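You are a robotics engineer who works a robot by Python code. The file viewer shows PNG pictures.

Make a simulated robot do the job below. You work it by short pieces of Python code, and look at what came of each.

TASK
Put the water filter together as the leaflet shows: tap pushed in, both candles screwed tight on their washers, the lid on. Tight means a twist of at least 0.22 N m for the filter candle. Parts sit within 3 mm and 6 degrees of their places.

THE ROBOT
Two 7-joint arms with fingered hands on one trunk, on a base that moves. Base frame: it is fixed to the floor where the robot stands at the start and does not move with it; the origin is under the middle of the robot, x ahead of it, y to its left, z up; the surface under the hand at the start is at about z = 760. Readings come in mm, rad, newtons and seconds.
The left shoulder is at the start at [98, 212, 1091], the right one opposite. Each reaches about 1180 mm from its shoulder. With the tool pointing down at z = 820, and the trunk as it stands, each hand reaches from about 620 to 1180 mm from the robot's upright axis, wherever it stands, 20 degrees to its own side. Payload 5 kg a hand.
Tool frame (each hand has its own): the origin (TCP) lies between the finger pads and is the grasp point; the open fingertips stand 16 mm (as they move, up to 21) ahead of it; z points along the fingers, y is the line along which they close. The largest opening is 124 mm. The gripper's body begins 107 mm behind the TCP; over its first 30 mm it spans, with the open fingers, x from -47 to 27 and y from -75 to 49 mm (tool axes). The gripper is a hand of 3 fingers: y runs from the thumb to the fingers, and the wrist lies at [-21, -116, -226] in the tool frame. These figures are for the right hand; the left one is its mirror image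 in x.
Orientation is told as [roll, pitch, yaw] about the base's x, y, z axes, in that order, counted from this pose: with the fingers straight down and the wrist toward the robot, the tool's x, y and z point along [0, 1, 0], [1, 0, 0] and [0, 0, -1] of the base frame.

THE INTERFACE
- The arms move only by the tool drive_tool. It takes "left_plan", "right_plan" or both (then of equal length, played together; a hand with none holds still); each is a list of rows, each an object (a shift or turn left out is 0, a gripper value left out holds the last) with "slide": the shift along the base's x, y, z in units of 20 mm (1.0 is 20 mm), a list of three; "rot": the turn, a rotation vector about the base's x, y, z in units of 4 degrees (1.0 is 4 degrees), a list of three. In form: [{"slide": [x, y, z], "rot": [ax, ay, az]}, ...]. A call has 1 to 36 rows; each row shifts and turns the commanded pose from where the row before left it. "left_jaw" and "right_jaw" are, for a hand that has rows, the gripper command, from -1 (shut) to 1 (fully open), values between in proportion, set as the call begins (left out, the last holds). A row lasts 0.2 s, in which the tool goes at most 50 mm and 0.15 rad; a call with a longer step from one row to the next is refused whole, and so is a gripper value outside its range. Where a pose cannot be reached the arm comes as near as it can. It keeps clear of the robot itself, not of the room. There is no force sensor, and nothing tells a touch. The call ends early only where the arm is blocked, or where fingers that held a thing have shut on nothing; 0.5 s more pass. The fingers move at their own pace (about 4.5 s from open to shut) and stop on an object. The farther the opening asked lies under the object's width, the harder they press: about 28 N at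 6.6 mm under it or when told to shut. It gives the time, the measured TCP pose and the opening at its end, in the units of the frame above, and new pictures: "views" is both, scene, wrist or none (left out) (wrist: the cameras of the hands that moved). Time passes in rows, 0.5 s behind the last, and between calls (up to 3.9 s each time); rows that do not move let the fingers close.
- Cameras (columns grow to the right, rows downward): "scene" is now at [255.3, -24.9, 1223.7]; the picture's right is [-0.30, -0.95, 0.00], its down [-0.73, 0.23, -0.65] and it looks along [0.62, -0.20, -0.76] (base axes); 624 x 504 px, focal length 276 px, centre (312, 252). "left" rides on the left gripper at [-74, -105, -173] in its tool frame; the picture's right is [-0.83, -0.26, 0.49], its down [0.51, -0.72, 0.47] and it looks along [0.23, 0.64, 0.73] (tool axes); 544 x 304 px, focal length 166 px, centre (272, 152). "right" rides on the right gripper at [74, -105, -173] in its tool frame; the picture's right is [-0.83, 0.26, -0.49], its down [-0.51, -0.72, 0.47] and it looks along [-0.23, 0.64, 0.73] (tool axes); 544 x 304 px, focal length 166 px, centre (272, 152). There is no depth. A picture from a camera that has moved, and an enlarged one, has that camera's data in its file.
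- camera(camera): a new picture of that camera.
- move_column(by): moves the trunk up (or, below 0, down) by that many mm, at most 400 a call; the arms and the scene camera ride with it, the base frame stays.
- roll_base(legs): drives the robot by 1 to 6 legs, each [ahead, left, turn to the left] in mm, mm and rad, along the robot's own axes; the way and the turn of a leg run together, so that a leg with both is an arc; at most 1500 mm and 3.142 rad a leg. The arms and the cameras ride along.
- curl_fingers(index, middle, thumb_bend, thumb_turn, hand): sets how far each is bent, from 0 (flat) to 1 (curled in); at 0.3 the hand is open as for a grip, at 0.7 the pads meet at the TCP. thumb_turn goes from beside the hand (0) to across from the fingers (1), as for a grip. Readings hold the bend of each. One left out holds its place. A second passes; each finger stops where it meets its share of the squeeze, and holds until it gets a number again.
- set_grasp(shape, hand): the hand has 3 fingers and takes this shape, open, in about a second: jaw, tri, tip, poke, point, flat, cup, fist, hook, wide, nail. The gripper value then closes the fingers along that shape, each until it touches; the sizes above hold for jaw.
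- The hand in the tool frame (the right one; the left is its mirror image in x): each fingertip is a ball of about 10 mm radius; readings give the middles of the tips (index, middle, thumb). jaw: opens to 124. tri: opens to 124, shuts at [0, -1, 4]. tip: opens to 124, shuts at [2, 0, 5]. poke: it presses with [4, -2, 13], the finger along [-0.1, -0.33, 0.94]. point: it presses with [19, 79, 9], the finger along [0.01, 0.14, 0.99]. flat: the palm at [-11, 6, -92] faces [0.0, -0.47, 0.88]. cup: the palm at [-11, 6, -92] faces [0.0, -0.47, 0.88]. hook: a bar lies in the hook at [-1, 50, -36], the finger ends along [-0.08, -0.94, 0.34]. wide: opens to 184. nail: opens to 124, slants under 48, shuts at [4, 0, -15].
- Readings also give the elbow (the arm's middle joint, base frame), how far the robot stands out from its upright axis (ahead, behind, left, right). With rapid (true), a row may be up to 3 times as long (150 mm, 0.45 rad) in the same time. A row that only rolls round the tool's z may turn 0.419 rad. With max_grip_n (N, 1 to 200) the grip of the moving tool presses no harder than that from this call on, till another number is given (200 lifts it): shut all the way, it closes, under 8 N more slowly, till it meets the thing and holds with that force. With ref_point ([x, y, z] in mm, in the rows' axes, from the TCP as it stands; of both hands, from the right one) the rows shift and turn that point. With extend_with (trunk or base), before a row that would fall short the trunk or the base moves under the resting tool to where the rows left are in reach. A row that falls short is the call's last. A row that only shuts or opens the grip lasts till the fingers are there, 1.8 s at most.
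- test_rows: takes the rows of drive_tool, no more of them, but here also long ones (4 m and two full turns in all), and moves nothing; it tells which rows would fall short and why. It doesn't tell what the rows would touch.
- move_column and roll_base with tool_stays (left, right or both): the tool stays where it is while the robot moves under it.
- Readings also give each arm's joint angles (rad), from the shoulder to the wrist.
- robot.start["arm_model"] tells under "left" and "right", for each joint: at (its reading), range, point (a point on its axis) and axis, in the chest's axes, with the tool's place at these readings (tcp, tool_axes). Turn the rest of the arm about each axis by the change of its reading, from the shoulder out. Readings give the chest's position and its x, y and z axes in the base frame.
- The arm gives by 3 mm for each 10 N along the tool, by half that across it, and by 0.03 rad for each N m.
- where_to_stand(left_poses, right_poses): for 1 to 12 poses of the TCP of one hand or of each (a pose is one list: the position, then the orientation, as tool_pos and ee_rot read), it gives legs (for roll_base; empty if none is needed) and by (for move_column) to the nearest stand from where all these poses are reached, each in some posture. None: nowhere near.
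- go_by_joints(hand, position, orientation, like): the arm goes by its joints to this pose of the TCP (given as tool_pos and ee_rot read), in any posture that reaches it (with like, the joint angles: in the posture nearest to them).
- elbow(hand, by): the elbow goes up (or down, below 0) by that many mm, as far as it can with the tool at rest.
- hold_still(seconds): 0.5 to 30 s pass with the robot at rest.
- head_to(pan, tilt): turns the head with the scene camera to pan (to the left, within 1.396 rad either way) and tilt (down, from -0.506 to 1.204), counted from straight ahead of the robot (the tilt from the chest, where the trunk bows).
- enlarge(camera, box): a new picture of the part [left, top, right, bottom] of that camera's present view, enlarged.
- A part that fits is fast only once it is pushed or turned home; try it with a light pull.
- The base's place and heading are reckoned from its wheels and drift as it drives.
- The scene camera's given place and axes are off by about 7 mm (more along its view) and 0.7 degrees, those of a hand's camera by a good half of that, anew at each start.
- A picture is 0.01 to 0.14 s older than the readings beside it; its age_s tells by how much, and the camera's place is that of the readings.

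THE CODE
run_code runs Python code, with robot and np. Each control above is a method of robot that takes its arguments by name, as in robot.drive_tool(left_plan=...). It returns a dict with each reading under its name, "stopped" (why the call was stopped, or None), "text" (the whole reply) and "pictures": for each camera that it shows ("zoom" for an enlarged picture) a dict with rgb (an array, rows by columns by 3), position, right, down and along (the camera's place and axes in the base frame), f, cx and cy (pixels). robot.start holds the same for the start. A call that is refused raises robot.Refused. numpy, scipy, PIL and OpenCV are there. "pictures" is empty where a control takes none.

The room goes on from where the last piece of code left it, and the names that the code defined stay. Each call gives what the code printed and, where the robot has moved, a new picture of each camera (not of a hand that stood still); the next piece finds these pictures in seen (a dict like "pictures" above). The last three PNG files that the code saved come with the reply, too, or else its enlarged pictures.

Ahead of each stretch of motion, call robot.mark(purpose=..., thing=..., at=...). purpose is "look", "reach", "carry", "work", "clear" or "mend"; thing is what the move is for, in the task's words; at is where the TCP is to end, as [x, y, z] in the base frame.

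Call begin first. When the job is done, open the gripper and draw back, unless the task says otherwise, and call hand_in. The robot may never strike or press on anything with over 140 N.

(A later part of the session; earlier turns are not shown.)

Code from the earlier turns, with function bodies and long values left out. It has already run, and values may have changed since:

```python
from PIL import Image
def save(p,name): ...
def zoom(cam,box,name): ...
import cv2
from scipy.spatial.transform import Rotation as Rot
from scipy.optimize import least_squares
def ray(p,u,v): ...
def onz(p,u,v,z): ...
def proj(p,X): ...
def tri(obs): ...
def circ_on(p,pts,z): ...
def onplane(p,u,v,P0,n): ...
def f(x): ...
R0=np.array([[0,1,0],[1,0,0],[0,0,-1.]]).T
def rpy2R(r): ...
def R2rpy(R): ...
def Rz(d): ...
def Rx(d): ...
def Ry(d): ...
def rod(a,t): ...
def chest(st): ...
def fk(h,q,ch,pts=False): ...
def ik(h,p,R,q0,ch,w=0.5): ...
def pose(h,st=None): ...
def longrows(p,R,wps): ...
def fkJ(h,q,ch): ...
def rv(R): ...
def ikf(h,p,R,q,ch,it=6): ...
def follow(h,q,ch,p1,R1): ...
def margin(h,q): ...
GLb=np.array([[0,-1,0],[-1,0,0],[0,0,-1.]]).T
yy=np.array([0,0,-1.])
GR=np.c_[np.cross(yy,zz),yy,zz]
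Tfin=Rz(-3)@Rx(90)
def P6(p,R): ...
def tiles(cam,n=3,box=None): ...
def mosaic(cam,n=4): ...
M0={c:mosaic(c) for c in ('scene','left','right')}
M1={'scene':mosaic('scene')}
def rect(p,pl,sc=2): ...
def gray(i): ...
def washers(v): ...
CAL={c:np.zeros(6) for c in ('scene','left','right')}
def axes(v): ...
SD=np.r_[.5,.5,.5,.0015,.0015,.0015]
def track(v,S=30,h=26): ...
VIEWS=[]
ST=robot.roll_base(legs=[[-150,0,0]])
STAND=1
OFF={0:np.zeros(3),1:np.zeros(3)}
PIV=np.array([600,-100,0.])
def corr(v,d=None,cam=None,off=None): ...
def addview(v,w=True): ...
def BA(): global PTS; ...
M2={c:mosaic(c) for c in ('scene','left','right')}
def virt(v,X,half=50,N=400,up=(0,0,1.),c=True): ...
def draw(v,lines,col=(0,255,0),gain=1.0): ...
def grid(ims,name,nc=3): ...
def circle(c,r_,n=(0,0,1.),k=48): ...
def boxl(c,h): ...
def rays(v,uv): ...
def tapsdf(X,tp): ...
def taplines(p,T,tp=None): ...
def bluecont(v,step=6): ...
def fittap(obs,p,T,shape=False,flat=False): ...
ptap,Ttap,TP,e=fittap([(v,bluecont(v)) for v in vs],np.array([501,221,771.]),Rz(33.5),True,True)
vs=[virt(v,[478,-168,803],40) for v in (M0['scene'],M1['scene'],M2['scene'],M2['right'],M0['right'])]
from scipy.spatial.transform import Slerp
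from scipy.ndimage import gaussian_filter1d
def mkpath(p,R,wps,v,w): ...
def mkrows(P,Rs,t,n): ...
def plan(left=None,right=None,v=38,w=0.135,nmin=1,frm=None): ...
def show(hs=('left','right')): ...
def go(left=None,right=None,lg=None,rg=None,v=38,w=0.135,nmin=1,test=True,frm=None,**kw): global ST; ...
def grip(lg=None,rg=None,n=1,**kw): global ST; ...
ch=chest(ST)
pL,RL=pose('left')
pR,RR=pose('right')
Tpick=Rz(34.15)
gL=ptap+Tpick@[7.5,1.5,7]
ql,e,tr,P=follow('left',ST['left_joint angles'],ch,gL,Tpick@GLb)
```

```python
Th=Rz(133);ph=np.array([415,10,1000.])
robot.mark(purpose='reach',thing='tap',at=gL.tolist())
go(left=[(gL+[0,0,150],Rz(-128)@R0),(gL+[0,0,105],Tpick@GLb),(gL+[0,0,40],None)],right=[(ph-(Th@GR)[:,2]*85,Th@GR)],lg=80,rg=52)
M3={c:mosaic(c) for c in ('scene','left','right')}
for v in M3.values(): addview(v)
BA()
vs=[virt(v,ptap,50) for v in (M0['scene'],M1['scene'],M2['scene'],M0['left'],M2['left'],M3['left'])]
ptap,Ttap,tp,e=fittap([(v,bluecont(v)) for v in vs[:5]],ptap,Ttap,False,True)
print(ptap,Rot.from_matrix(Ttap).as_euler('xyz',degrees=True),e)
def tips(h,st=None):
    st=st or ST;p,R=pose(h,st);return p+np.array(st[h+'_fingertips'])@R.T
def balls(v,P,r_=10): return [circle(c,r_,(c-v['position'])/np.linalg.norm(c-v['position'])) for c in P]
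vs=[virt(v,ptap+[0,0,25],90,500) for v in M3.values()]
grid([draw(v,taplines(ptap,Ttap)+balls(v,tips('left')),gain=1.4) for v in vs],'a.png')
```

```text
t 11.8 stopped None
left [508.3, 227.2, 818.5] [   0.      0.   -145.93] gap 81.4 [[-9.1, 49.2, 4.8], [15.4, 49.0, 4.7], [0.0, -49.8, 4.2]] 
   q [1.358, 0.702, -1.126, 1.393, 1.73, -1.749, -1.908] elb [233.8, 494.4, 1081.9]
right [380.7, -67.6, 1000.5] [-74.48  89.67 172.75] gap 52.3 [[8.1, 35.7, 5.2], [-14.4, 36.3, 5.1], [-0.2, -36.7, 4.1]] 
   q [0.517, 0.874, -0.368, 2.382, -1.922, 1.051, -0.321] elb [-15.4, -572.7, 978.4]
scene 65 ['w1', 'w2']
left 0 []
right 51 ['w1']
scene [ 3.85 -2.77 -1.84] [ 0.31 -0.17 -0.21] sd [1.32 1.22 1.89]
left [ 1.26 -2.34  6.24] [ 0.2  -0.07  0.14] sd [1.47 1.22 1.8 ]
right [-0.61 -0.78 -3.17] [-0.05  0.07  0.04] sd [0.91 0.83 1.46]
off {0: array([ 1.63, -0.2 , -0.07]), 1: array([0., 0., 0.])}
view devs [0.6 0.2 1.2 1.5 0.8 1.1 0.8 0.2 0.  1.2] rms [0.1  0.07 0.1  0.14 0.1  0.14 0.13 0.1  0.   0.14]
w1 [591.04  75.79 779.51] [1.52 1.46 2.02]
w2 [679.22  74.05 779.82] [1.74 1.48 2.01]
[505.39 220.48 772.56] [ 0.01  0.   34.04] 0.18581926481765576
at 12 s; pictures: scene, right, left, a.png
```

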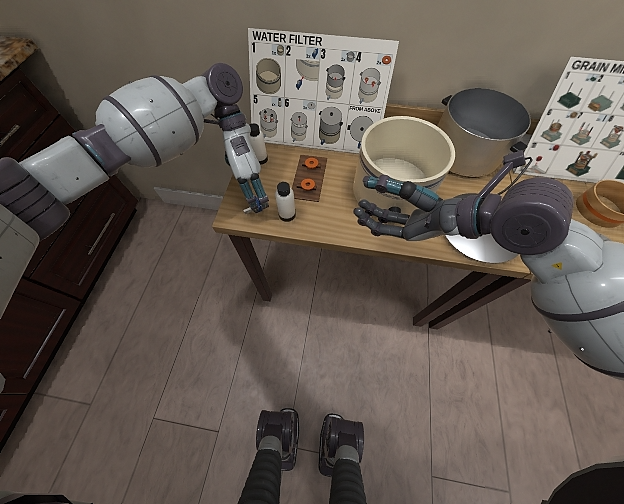

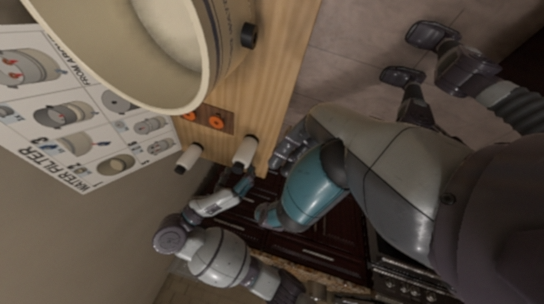

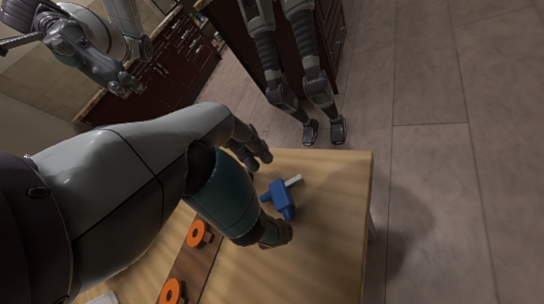

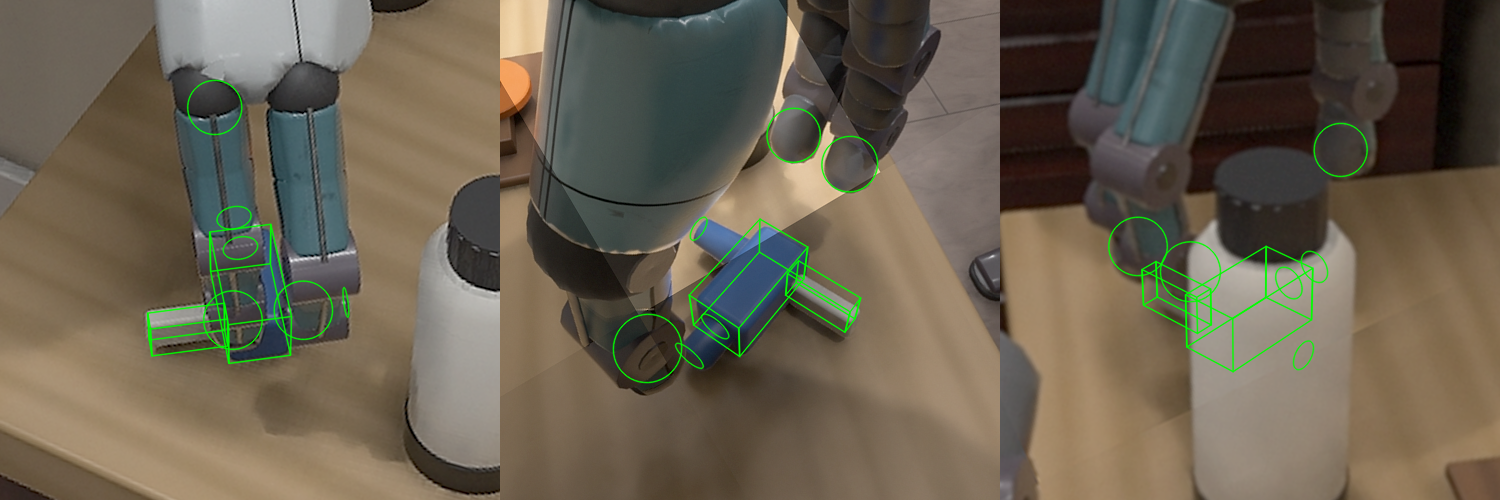

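```python
for v0 in (M0['scene'],M1['scene'],M2['scene'],M0['left'],M2['left'],M3['left']):
    v=virt(v0,ptap,50);p_,T_,_,e=fittap([(v,bluecont(v))],ptap,Ttap,False,True)
    v0['obs']['tap0']=proj(corr(v0),p_);print(p_,Rot.from_matrix(T_).as_euler('xyz',degrees=True)[2],round(e,2))
BA()
vs=[virt(M3['left'],PTS['w1'],40),virt(M3['left'],PTS['w2'],40),virt(M3['right'],[482,-170,803],40)]
grid([draw(v,[circle(PTS[k],r_) for k in ('w1','w2') for r_ in (7.5,22)],gain=1.5) for v in vs],'a.png')
print('behind',onz(seen['left'],280,115,0),onz(seen['left'],338,80,0),onz(seen['left'],213,30,0),'feet',onz(seen['left'],310,143,0))
```

```text
[505.59 221.01 771.88] 34.0488257194516 0.13
[505.4  220.62 772.55] 33.7906811547231 0.21
[505.43 220.19 772.51] 34.1856531432733 0.12
[505.76 220.39 776.21] 33.747529624612895 0.16
[506.09 220.48 770.57] 34.07704543370959 0.19
[503.02 218.6  768.26] 34.82054966667319 0.22
scene [ 3.91 -2.27 -2.66] [ 0.31 -0.18 -0.23] sd [0.87 1.01 1.41]
left [ 0.94 -1.97  5.58] [ 0.16 -0.08  0.13] sd [0.64 0.9  1.09]
right [-0.42 -0.59 -3.67] [-0.05  0.07  0.03] sd [0.76 0.64 1.02]
off {0: array([ 1.86, -0.32, -0.05]), 1: array([0., 0., 0.])}
view devs [0.8 0.2 1.2 1.7 0.9 1.2 0.7 0.2 0.3 1.4] rms [0.1  0.07 0.11 0.14 0.1  0.15 0.13 0.1  0.03 0.14]
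tap0 [504.83 220.81 772.45] [0.48 0.48 1.2 ]
w1 [590.58  75.94 779.56] [0.57 0.52 1.03]
w2 [678.86  74.25 779.83] [0.65 0.58 1.03]
behind [-374.18 -427.09    0.  ] [-656.12   55.45    0.  ] [-4003.55 -3631.08     0.  ] feet [-57.06 -87.31   0.  ]
at 12 s; pictures: a.png
```

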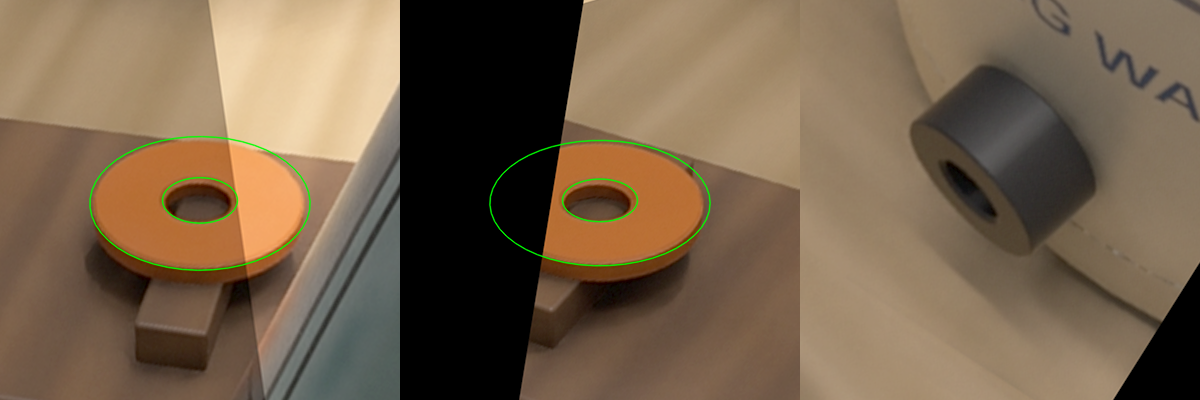

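```python
def addobs(v0,vv,name,u,v_):
    o,d=ray(vv,u,v_);v0['obs'][name]=proj(corr(v0),o+d*300)
addobs(M3['left'],vs[0],'w1',199,207);addobs(M3['left'],vs[1],'w2',197.5,208)
BA()
ptap=PTS['tap0'];Tpick=Rz(34.1)
gL=ptap+Tpick@[7.3,1.5,6.3];print(gL)
go(left=[(gL+[0,0,18],Tpick@GLb),(gL,None)],v=14)
v0=mosaic('left');v1=mosaic('scene')
vs=[virt(v,ptap+[0,0,5],70,600) for v in (v0,v1)]
grid([draw(v,taplines(ptap,Ttap)+balls(v,tips('left')),gain=1.4) for v in vs],'a.png')
print((tips('left')-ptap)@Tpick)
```

```text
scene [ 4.04 -2.57 -3.36] [ 0.28 -0.22 -0.13] sd [0.84 0.97 1.35]
left [ 0.84 -2.89  4.7 ] [ 0.12 -0.13  0.26] sd [0.64 0.68 0.91]
right [-0.04 -0.3  -3.98] [-0.1   0.02  0.11] sd [0.7  0.62 0.98]
off {0: array([ 2.  , -0.46, -0.04]), 1: array([0., 0., 0.])}
view devs [0.8 0.1 1.1 1.7 0.9 1.2 0.7 0.2 1.  1.4] rms [0.1  0.07 0.12 0.14 0.1  0.15 0.13 0.1  0.19 0.14]
tap0 [504.59 220.85 773.75] [0.45 0.46 1.01]
w1 [590.33  76.05 780.1 ] [0.53 0.49 0.95]
w2 [678.73  74.31 780.27] [0.59 0.54 0.96]
[509.79 226.19 780.05]
t 13.1 stopped None
left [510.0, 225.3, 780.1] [   0.11    0.   -145.93] gap 81.4 [[-9.1, 49.2, 4.8], [15.4, 49.0, 4.7], [0.0, -49.8, 4.2]] 
   q [1.325, 0.674, -1.134, 1.337, 1.695, -1.719, -1.955] elb [232.7, 488.7, 1066.9]
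[[-42.22   9.77   1.54]
 [-42.04 -14.73   1.69]
 [ 56.77   0.61   2.15]]
at 13 s; pictures: scene, right, left, a.png
```

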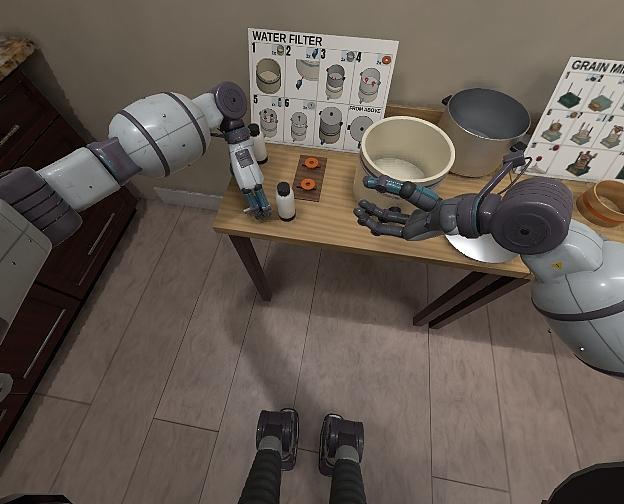

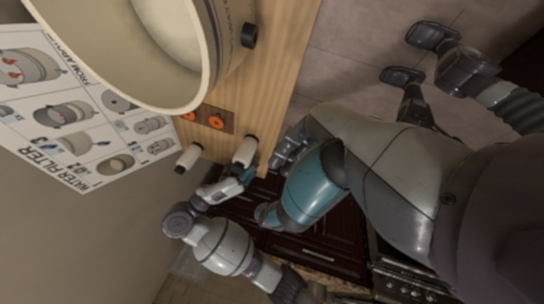

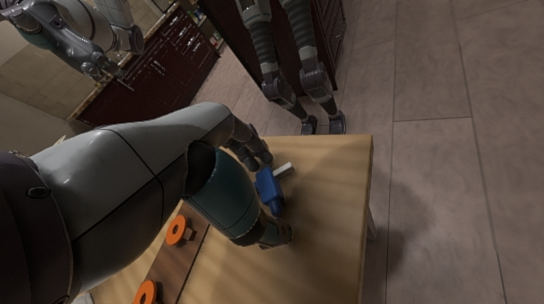

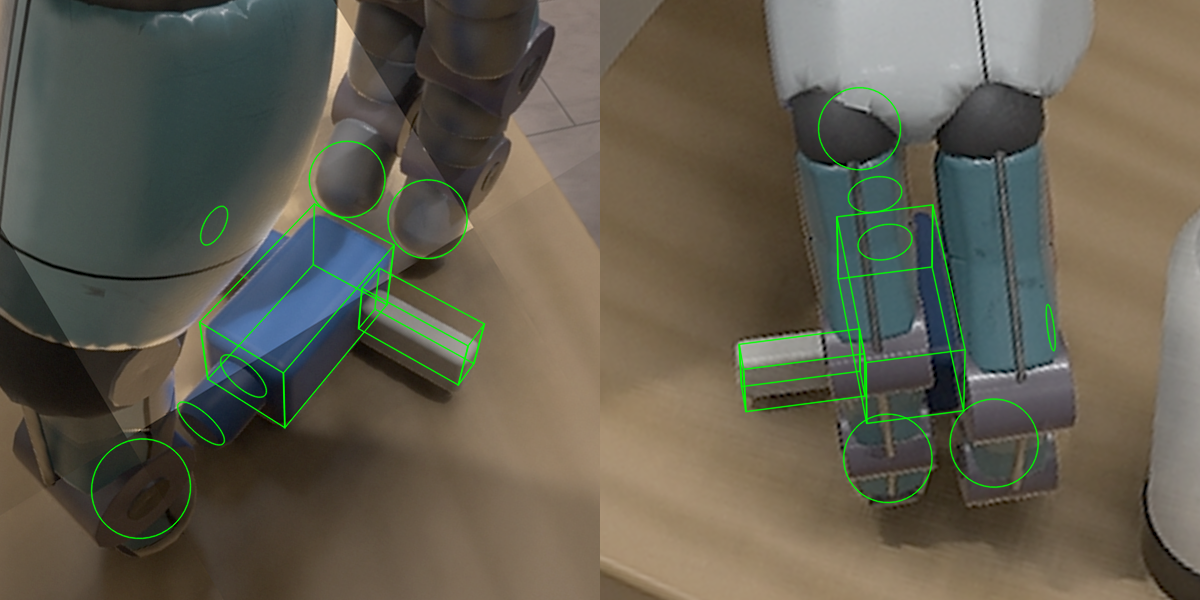

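```python
p,R=pose('left')
go(left=[(p+Tpick@[0,0.7,-1.8],None)],lg=40,nmin=2,max_grip_n=12)
grip(lg=40)
print((tips('left')-ptap)@Tpick)
v0=mosaic('left');v1=mosaic('scene')
vs=[virt(v,ptap+[0,0,5],70,600) for v in (v0,v1)]
grid([draw(v,taplines(ptap,Ttap)+balls(v,tips('left')),gain=1.4) for v in vs],'a.png')
```

```text
t 14.6 stopped None
left [510.2, 226.6, 776.3] [   0.11    0.   -145.82] gap 54.8 [[-9.1, 36.0, 5.0], [15.4, 35.3, 4.6], [-1.5, -40.3, 3.0]] 
   q [1.321, 0.674, -1.134, 1.335, 1.693, -1.717, -1.958] elb [232.1, 485.4, 1066.0]
t 14.8 stopped None
left [510.1, 226.6, 776.5] [   0.11    0.   -145.93] gap 54.3 [[-9.1, 36.0, 5.0], [15.4, 35.3, 4.6], [-1.5, -40.3, 3.0]] 
   q [1.321, 0.674, -1.134, 1.333, 1.693, -1.717, -1.958] elb [232.1, 485.4, 1066.0]
[[-28.21  10.78  -2.26]
 [-27.52 -13.72  -1.81]
 [ 48.09   3.14  -0.25]]
at 15 s; pictures: scene, left, a.png
```

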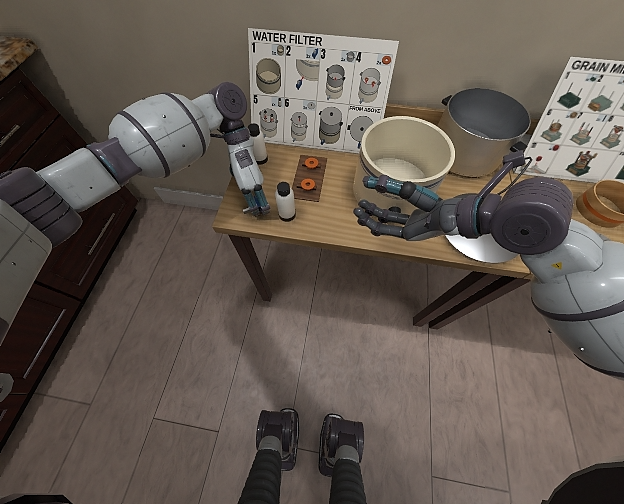

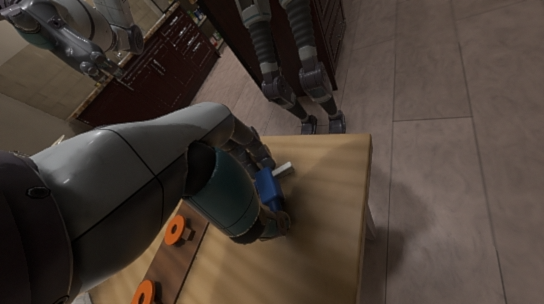

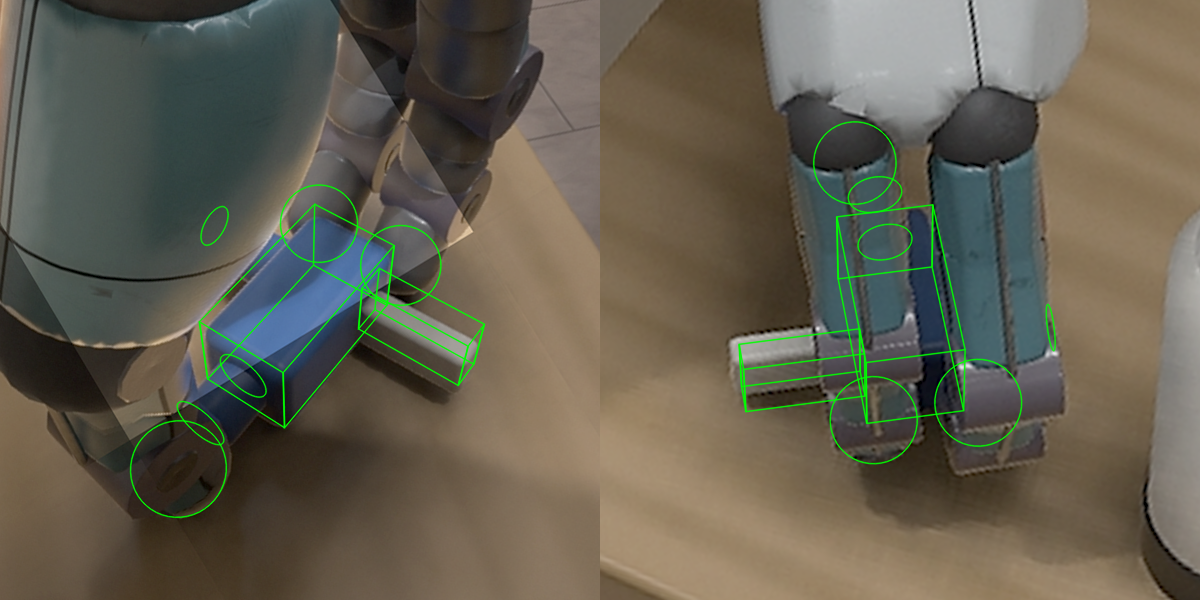

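```python
p,R=pose('left');inL=R.T@(ptap+[0,0,-1.3]+Tpick@[1,1,0]-p)
tgt=ph-(Th@GLb)@inL
robot.mark(purpose='carry',thing='tap',at=tgt.tolist())
go(left=[(p+[0,0,140],None),(p+[-15,-30,190],Rz(12)@R),(tgt,Th@GLb)],v=32)
M4={c:mosaic(c) for c in ('scene','left','right')}
addview(M4['left'])
vs=[virt(v,ph,60,500) for v in M4.values()]
grid([draw(v,taplines(ph,Th)+balls(v,tips('left')),gain=1.4) for v in vs],'a.png')
```

```text
t 19.1 stopped None
left [407.7, 15.0, 1003.9] [ -0.23  -0.17 -46.7 ] gap 54.3 [[-9.1, 36.0, 5.0], [15.4, 35.3, 4.6], [-1.5, -40.3, 3.0]] 
   q [1.372, 0.763, -1.063, 2.279, 0.969, -1.326, 0.532] elb [224.7, 521.9, 1100.1]
left 8 []
at 19 s; pictures: scene, left, a.png
```

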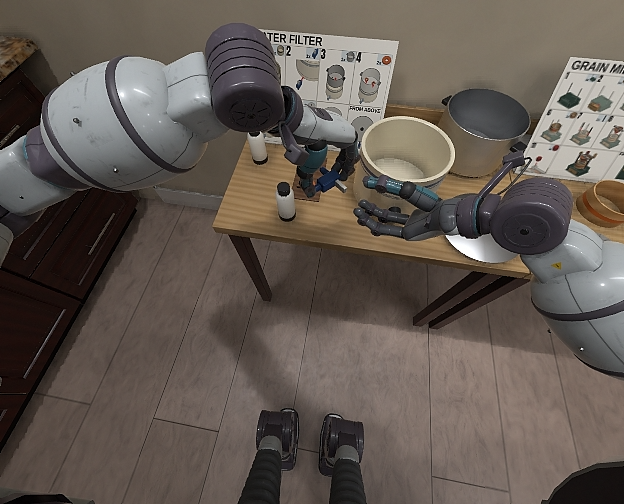

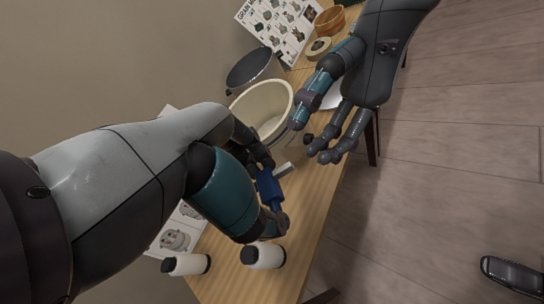

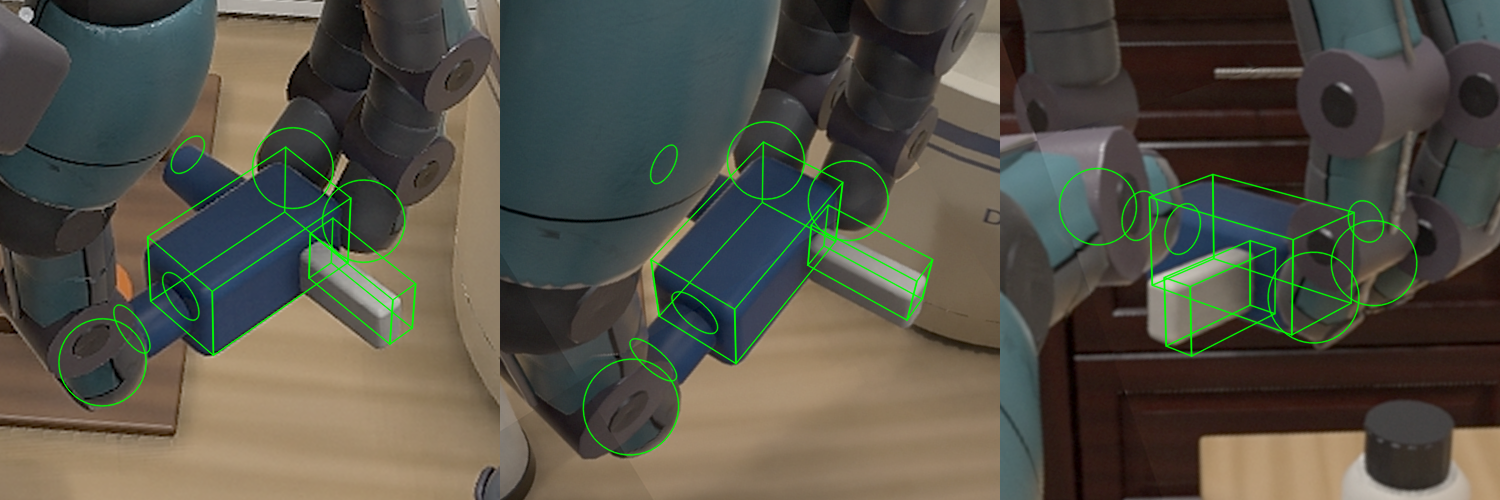

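```python
TP=np.array([22,11.2,11.2,6.5,37.2,-10,7.4,5.5,34.])
def taplines(p,T,tp=None):
    tp=TP if tp is None else tp
    L=[boxl([0,0,0],tp[:3]),circle([tp[4],0,0],tp[3],(1,0,0)),circle([tp[0],0,0],tp[3],(1,0,0)),circle([tp[5],-tp[8],0],tp[7],(0,1,0)),boxl([-10,25,0],[3.5,14,8])]
    return [p+l@T.T for l in L]
def bluemask(v):
    im=cv2.GaussianBlur(v['rgb'].astype(np.float32),(0,0),1.0)
    return ((im[...,2]>1.18*im[...,1])&(im[...,2]>1.25*im[...,0])&(im[...,2]>22)).astype(np.uint8)
def bluecont2(v,step=5,excl=()):
    cs,_=cv2.findContours(cv2.morphologyEx(bluemask(v),cv2.MORPH_OPEN,np.ones((3,3))),cv2.RETR_EXTERNAL,cv2.CHAIN_APPROX_NONE)
    P=np.vstack([c.reshape(-1,2)[::step]+.5 for c in cs if cv2.contourArea(c)>300])
    for l,t,r_,b in excl: P=P[~((P[:,0]>l)&(P[:,0]<r_)&(P[:,1]>t)&(P[:,1]<b))]
    return P
pt,Tt,_,e=fittap([(v,bluecont2(v)) for v in vs],ph,Th)
print(pt,Rot.from_matrix(Th.T@Tt).as_rotvec()*57.3,e)
tl=np.radians(16);zz=np.array([np.sin(tl),-np.cos(tl),0]);GR=np.c_[np.cross(yy,zz),yy,zz]
gR=np.array([-6.5,3.8,0])
print('tips in tap frame',gR+np.array(ST['right_fingertips'])@GR.T)
grid([draw(v,taplines(pt,Tt),gain=1.4) for v in vs],'a.png')
print(robot.test_rows(**plan(right=[(pt+Tt@gR-(Tt@GR)[:,2]*55,Tt@GR),(pt+Tt@gR,None)],v=16))['text'])
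```

```text
[413.76  10.65 999.17] [ 1.63 -1.2   1.56] 0.6950370056114548
tips in tap frame [[-12.85  -3.43 -35.7 ]
 [  8.75   2.87 -36.3 ]
 [ -5.18  -0.09  36.7 ]]
every row is in reach
right fingertips at the last pose, as now bent (base frame): [[424.0, 4.0, 964.0], [404.0, 15.0, 963.0], [419.0, 7.0, 1036.0]]
at 19 s; pictures: scene, a.png
```

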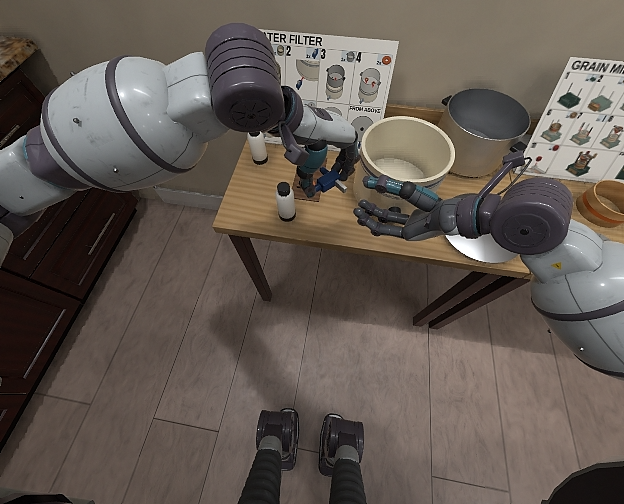

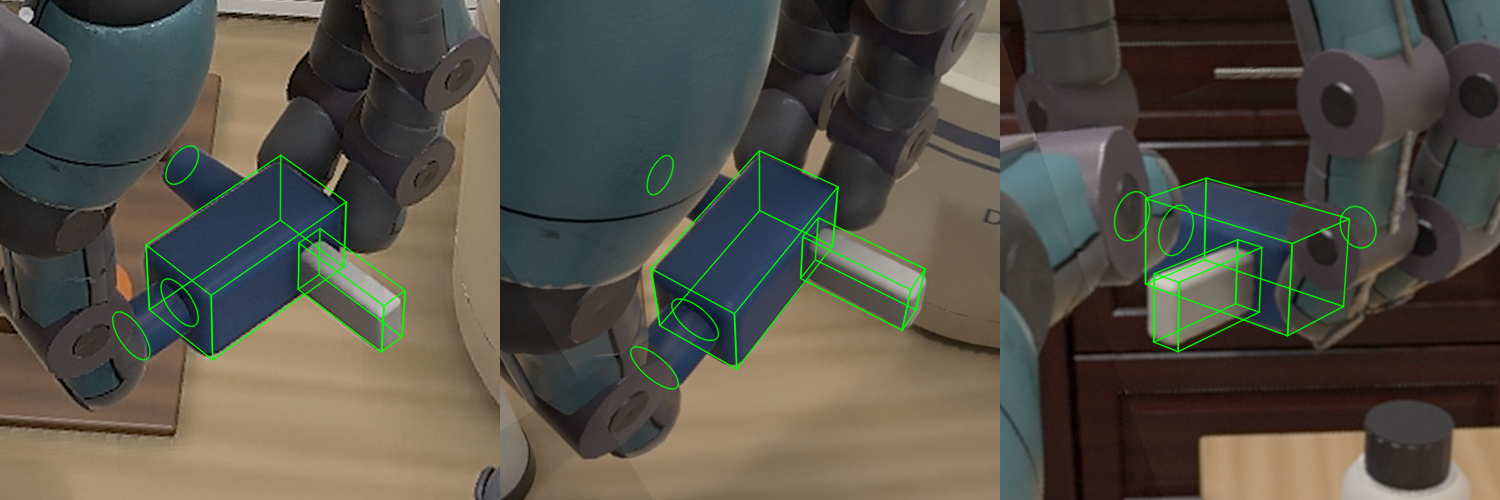

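```python
Tt=Th@Rot.from_rotvec(np.radians([1,-0.6,1.2])).as_matrix()
robot.mark(purpose='reach',thing='tap',at=(pt+Tt@gR).tolist())
go(right=[(pt+Tt@gR-(Tt@GR)[:,2]*55,Tt@GR),(pt+Tt@gR,None)],v=16,rg=42)
print((tips('right')-pt)@Tt)
M5={c:mosaic(c) for c in ('scene','left','right')}
vs=[virt(v,ph,70,500) for v in M5.values()]
grid([draw(v,taplines(pt,Tt)+balls(v,tips('right')),gain=1.4) for v in vs],'a.png')
```

```text
t 20.8 stopped None
right [416.5, 4.8, 998.1] [ -43.43   88.98 -163.52] gap 40.6 [[7.5, 30.8, 4.3], [-14.9, 30.8, 4.9], [-0.2, -30.5, 4.1]] 
   q [0.642, 0.651, -0.518, 2.363, -2.239, 1.183, -0.075] elb [37.0, -488.2, 917.8]
[[-12.24  -4.12 -31.82]
 [  9.48   1.37 -31.88]
 [ -4.74  -1.75  29.46]]
at 21 s; pictures: scene, right, a.png
```

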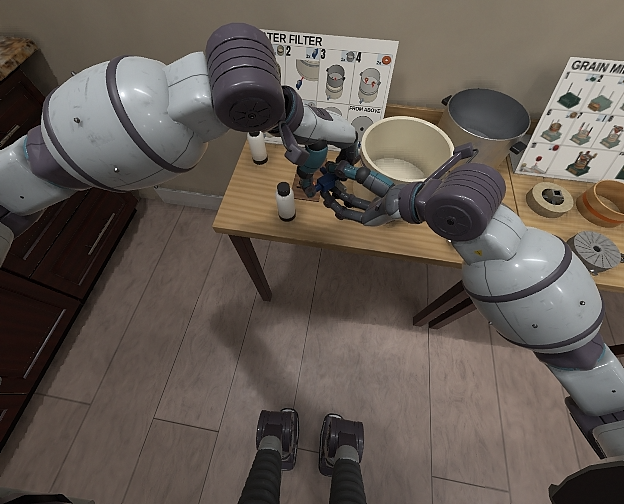

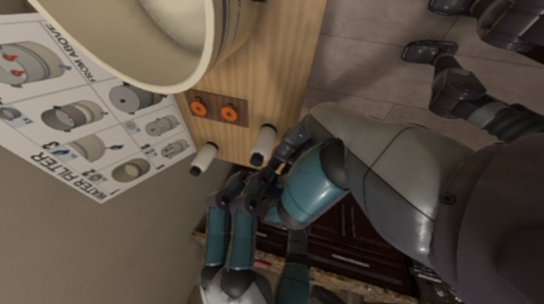

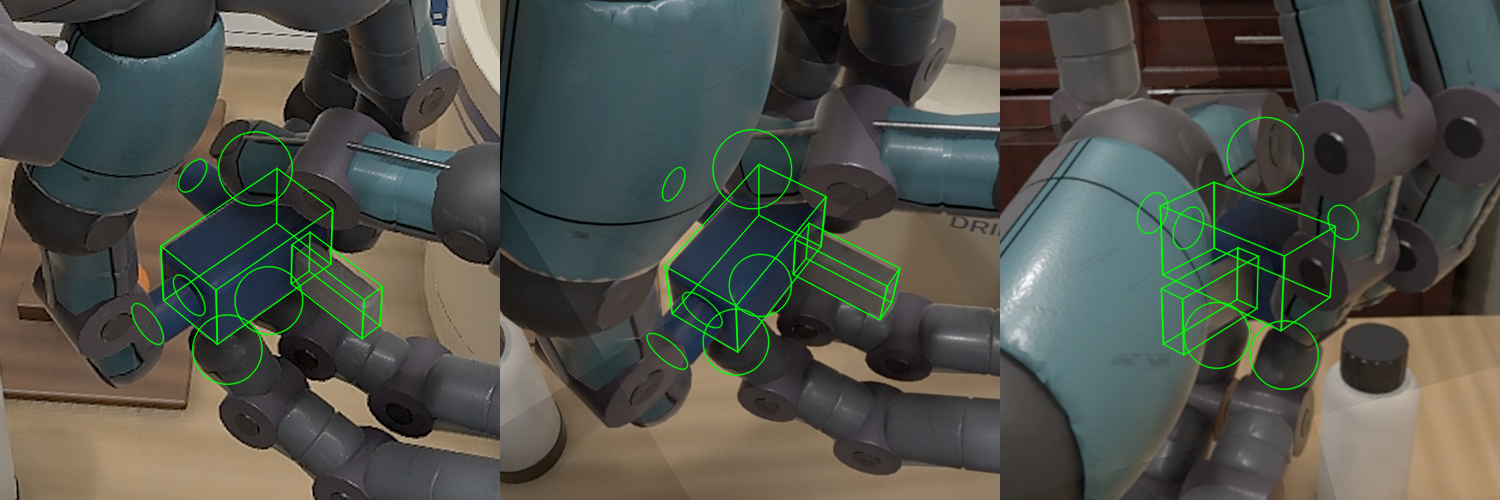

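```python
p,R=pose('right')
go(right=[(p+Tt@[0,1,1],None)],rg=0,nmin=2,max_grip_n=26)
robot.mark(purpose='clear',thing='tap',at=ST['left_tool_pos'])
grip(lg=85)
show()
print((tips('right')-pt)@Tt)
M6={c:mosaic(c) for c in ('scene','left','right')}
vs=[virt(v,ph,60,500) for v in M6.values()]
grid([draw(v,taplines(pt,Tt),gain=1.6) for v in vs]+[draw(v,[],gain=1.6) for v in vs],'a.png')
addview(M6['right']);BA()
```

```text
t 22.5 stopped None
right [415.8, 3.0, 1001.0] [ -43.54   88.87 -163.75] gap 17.9 [[8.9, 18.5, 5.6], [-15.6, 19.8, 4.1], [-0.8, -18.5, 2.3]] 
   q [0.644, 0.653, -0.517, 2.367, -2.238, 1.187, -0.073] elb [38.4, -486.6, 918.8]
t 24.1 stopped None
left [408.3, 13.5, 1004.8] [ -0.23  -0.11 -46.75] gap 84.4 [[-8.8, 51.6, 5.3], [16.2, 52.2, 4.7], [-0.1, -54.1, 3.1]] 
   q [1.372, 0.763, -1.063, 2.278, 0.969, -1.325, 0.531] elb [223.7, 519.7, 1101.8]
t 24.1 stopped None
left [408.3, 13.5, 1004.8] [ -0.23  -0.11 -46.75] gap 84.4 [[-8.8, 51.6, 5.3], [16.2, 52.2, 4.7], [-0.1, -54.1, 3.1]] 
   q [1.372, 0.763, -1.063, 2.278, 0.969, -1.325, 0.531] elb [223.7, 519.7, 1101.8]
right [415.8, 2.5, 1001.5] [ -42.74   88.92 -163.06] gap 17.8 [[8.9, 18.5, 5.6], [-15.8, 19.0, 4.0], [-0.3, -20.6, 2.9]] 
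   q [0.644, 0.653, -0.515, 2.367, -2.238, 1.185, -0.073] elb [36.2, -489.5, 918.2]
[[-14.36  -3.52 -16.14]
 [  9.02   4.61 -16.7 ]
 [ -6.13   1.56  22.94]]
right 57 ['w1', 'w2']
scene [ 4.17 -2.42 -3.59] [ 0.29 -0.21 -0.12] sd [0.8  0.93 1.24]
left [ 0.89 -2.86  4.62] [ 0.14 -0.13  0.28] sd [0.6  0.64 0.84]
right [ 0.18 -0.11 -3.87] [-0.11  0.04  0.13] sd [0.6  0.54 0.87]
off {0: array([ 2.  , -0.58, -0.04]), 1: array([0., 0., 0.])}
view devs [1.  0.1 1.1 1.9 1.  1.3 0.7 0.1 1.  1.1 0.2 1.4] rms [0.11 0.08 0.12 0.13 0.11 0.15 0.13 0.1  0.19 0.14 0.1  0.15]
tap0 [504.61 220.73 773.63] [0.44 0.44 0.92]
w1 [590.34  75.84 780.06] [0.49 0.45 0.85]
w2 [678.79  74.06 780.21] [0.54 0.49 0.87]
at 24 s; pictures: scene, right, left, a.png
```

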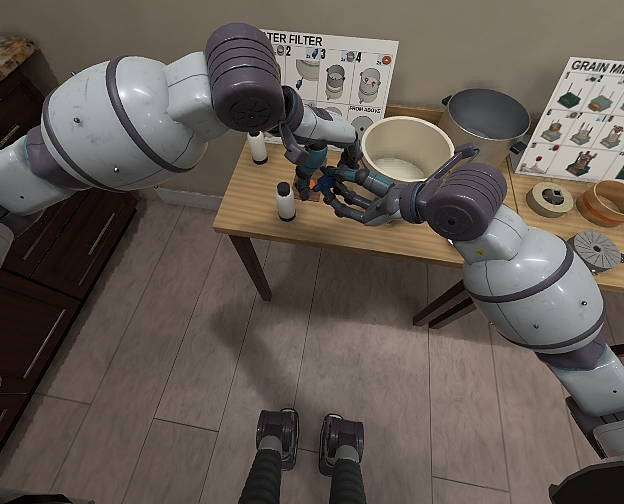

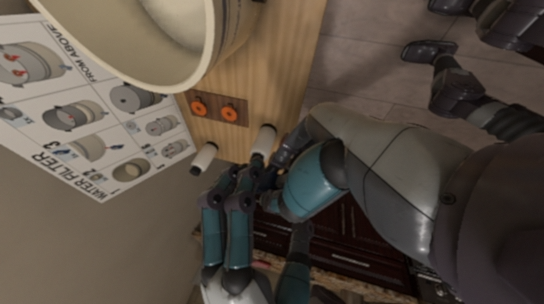

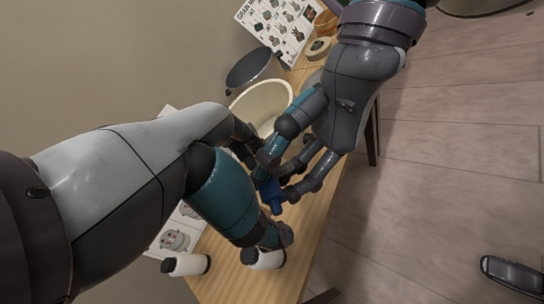

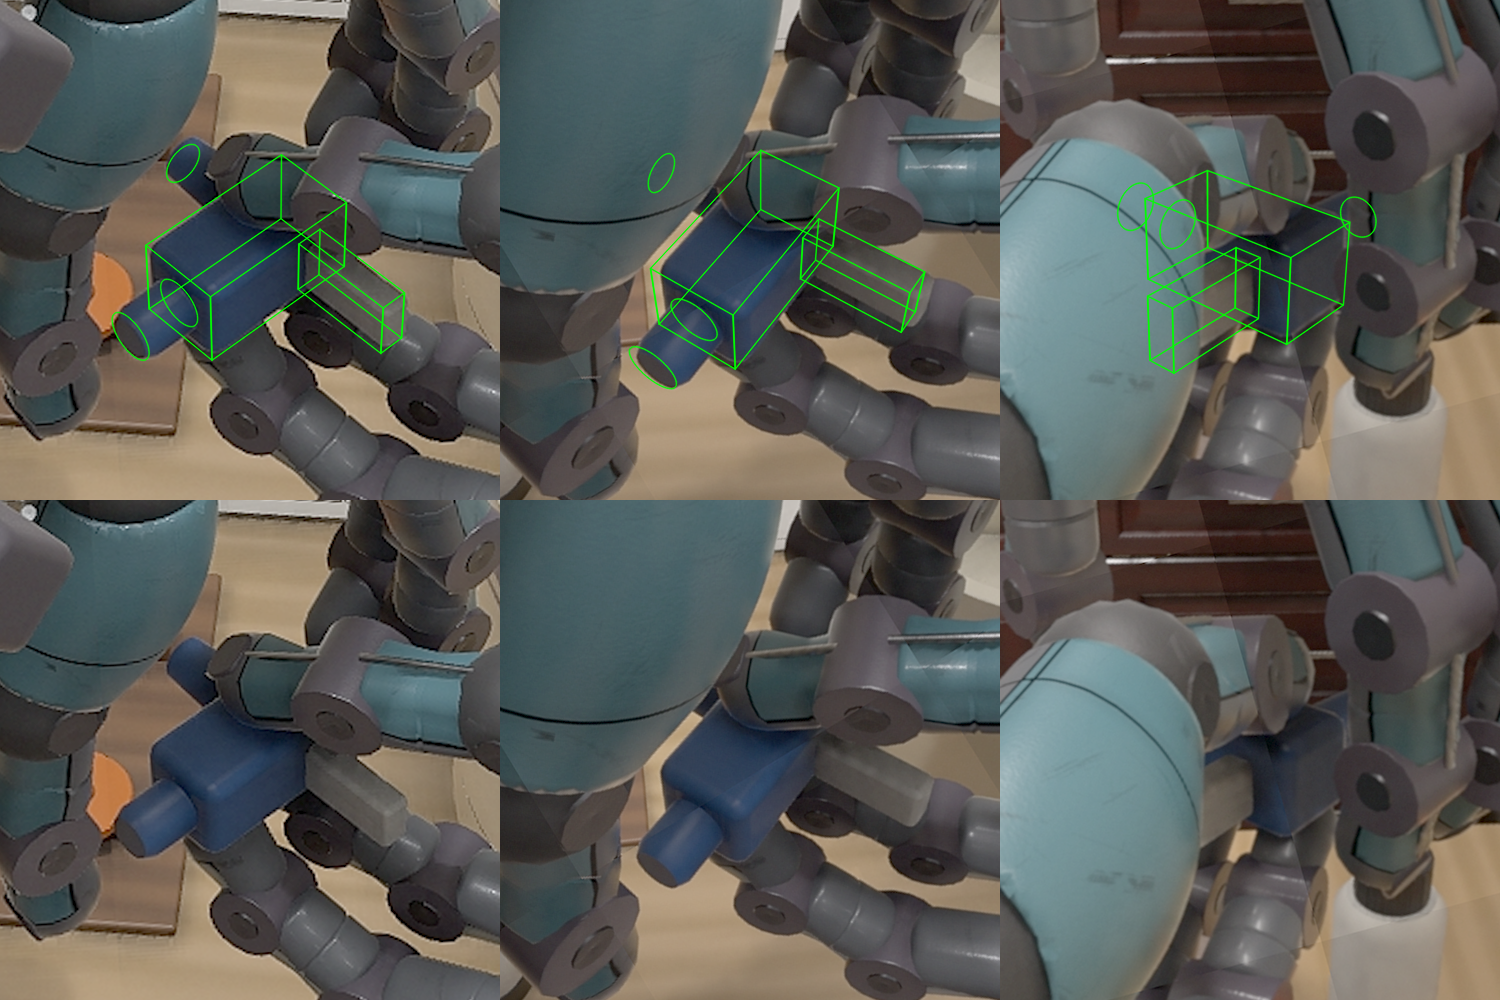

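```python
obs=[(vs[0],bluecont2(vs[0],3,[(205,100,500,245),(295,100,500,300)])),(vs[1],bluecont2(vs[1],3,[(0,0,500,240),(300,0,500,295)])),(vs[2],bluecont2(vs[2],3,[(0,0,500,315),(328,0,500,500)]))]
pt,Tt,_,e=fittap(obs,pt,Tt);p,R=pose('right')
inR=R.T@(pt-p);inRR=R.T@Tt
print(pt,e,'in hand',inR,Rot.from_matrix(GR@inRR).as_rotvec()*57.3)
for h in ('left','right'): print(h,fk(h,ST[h+'_joint angles'],chest(ST))[0]-ST[h+'_tool_pos'])
print(ST['chest position'],ST['chest axes'])
grid([draw(v,taplines(pt,Tt),gain=1.6) for v in vs],'a.png')
from scipy.ndimage import map_coordinates
def edges(v,curve,rng_=8,sig=1.5,thr=1.0,sign=0):
    if 'lg' not in v: v['lg']=cv2.GaussianBlur(255*np.sqrt(v['rgb'].astype(np.float32)/255),(0,0),sig)
    im=v['lg'];q=proj(v,curve);t=np.gradient(q,axis=0);t/=np.linalg.norm(t,axis=1)[:,None]+1e-9;n=np.c_[t[:,1],-t[:,0]]
    s=np.arange(-rng_,rng_+.01,.25);P=q[:,None]+n[:,None]*s[None,:,None]-.5
    pr=np.stack([map_coordinates(im[...,c],[P[...,1],P[...,0]],order=1,mode='nearest') for c in range(3)],-1)
    g=np.linalg.norm(gaussian_filter1d(pr,3,axis=1,order=1),axis=-1)*4
    k=g.argmax(1);ok=(g.max(1)>thr)&(k>2)&(k<len(s)-3)&(q.min(1)>5)&(q[:,0]<im.shape[1]-5)&(q[:,1]<im.shape[0]-5)
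    return q+n*s[k][:,None],n,ok
def fitcurves(views,model,x0,rngs=(12,6,4),prior=None,thr=1.5,fs=0.7):
    x=np.array(x0,float)
    for rg in rngs:
        data=[]
        for v in views:
            data.append([(lambda e:(e[0],e[1],e[2]&m))(edges(v,c,rg,thr=thr)) for c,m in model(x,v)])
        def f(y):
            r_=[((proj(v,c)-q)*n).sum(1)[ok] for v,D in zip(views,data) for (c,m),(q,n,ok) in zip(model(y,v),D)]
            return np.concatenate(r_+[(y-x0)*(1e-3 if prior is None else np.array(prior))])
        s=least_squares(f,x,loss='soft_l1' if rg==rngs[0] else 'cauchy',f_scale=fs);x=s.x
    return x,round(float(np.median(np.abs(s.fun))),2),len(s.fun)
def vis(model,x,v):
    out=[]
    for c,m in model(x,v):
        m=np.broadcast_to(m,len(c));i=np.flatnonzero(m)
        for seg in np.split(i,np.flatnonzero(np.diff(i)>1)+1):
            if len(seg)>1: out.append(c[seg])
    return out
def sidelines(v,c0,c1,r0,r1=None,k=12):
    r1=r0 if r1 is None else r1;a=(c1-c0)/np.linalg.norm(c1-c0);e=v['position']-c0;e-=a*(e@a);D=np.linalg.norm(e);e/=D;b=np.cross(a,e);ca=min(r0/D,.99);t=np.linspace(0,1,k)[:,None]
    return [(c0+(c1-c0)*t+(r0+(r1-r0)*t)*(e*ca+sg*b*np.sqrt(1-ca*ca)),True) for sg in (1,-1)]
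def sockm(x,v):
    c=x[:3];a=np.array([np.cos(np.radians(x[3])),np.sin(np.radians(x[3])),0]);o=circle(c,x[4],a)
    far=((o-c)@(v['position']-c))<0
    h=circle(c+a*x[6],x[5],a,32)
    return [(o,far),(circle(c,x[4]-x[7],a),~far),(h,((h-c-a*x[6])@(v['position']-c))<0)]+sidelines(v,c+2*a,c+17*a,x[4],k=20)
SV=(M0['scene'],M1['scene'],M2['scene'],M2['right'],M3['right'])
vk=[virt(v,[482,-170,803],35) for v in SV]
xs,e,n=fitcurves(vk,sockm,[480,-171,802,-3,17.5,7,1,0.7],rngs=(16,8,4,4));print('socket',xs,e,n)
grid([draw(v,vis(sockm,xs,v),gain=1.8) for v in vk],'b.png')
def rimm(x,v):
    o=circle(x[:3],x[3],k=120);return [(o,((o-x[:3])@(v['position']-x[:3]))<x[3]**2)]+sidelines(v,x[:3]-[0,0,5],x[:3]-[0,0,140],x[3],k=30)
vr=[virt(v,[615,-177,880],160,600) for v in SV]
xr,e,n=fitcurves(vr,rimm,[615,-177,917,117.5],rngs=(10,5,3));print('rim',xr,e,n,np.degrees(np.arctan2(xr[1]-xs[1],xr[0]-xs[0])))
grid([draw(v,vis(rimm,xr,v)) for v in vr],'c.png')
```

```text
[ 412.69    8.63 1002.31] 0.40952729107656194 in hand [-5.79 -0.78  3.71] [-1.42 -2.7   2.6 ]
left [-0.22  0.66 -0.29]
right [ 0.43  0.7  -0.87]
[-110.2, 0.2, 1297.6] [[0.9251, 0.0013, -0.3798], [-0.0014, 1.0, 0.0], [0.3798, 0.0005, 0.9251]]
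socket [ 477.18 -172.03  805.62   -5.03   17.19    5.66    2.99    1.62] 1.85 365
rim [ 609.85 -178.    919.41  116.55] 0.69 532 -2.573690466665477
at 24 s; pictures: a.png, b.png, c.png
```

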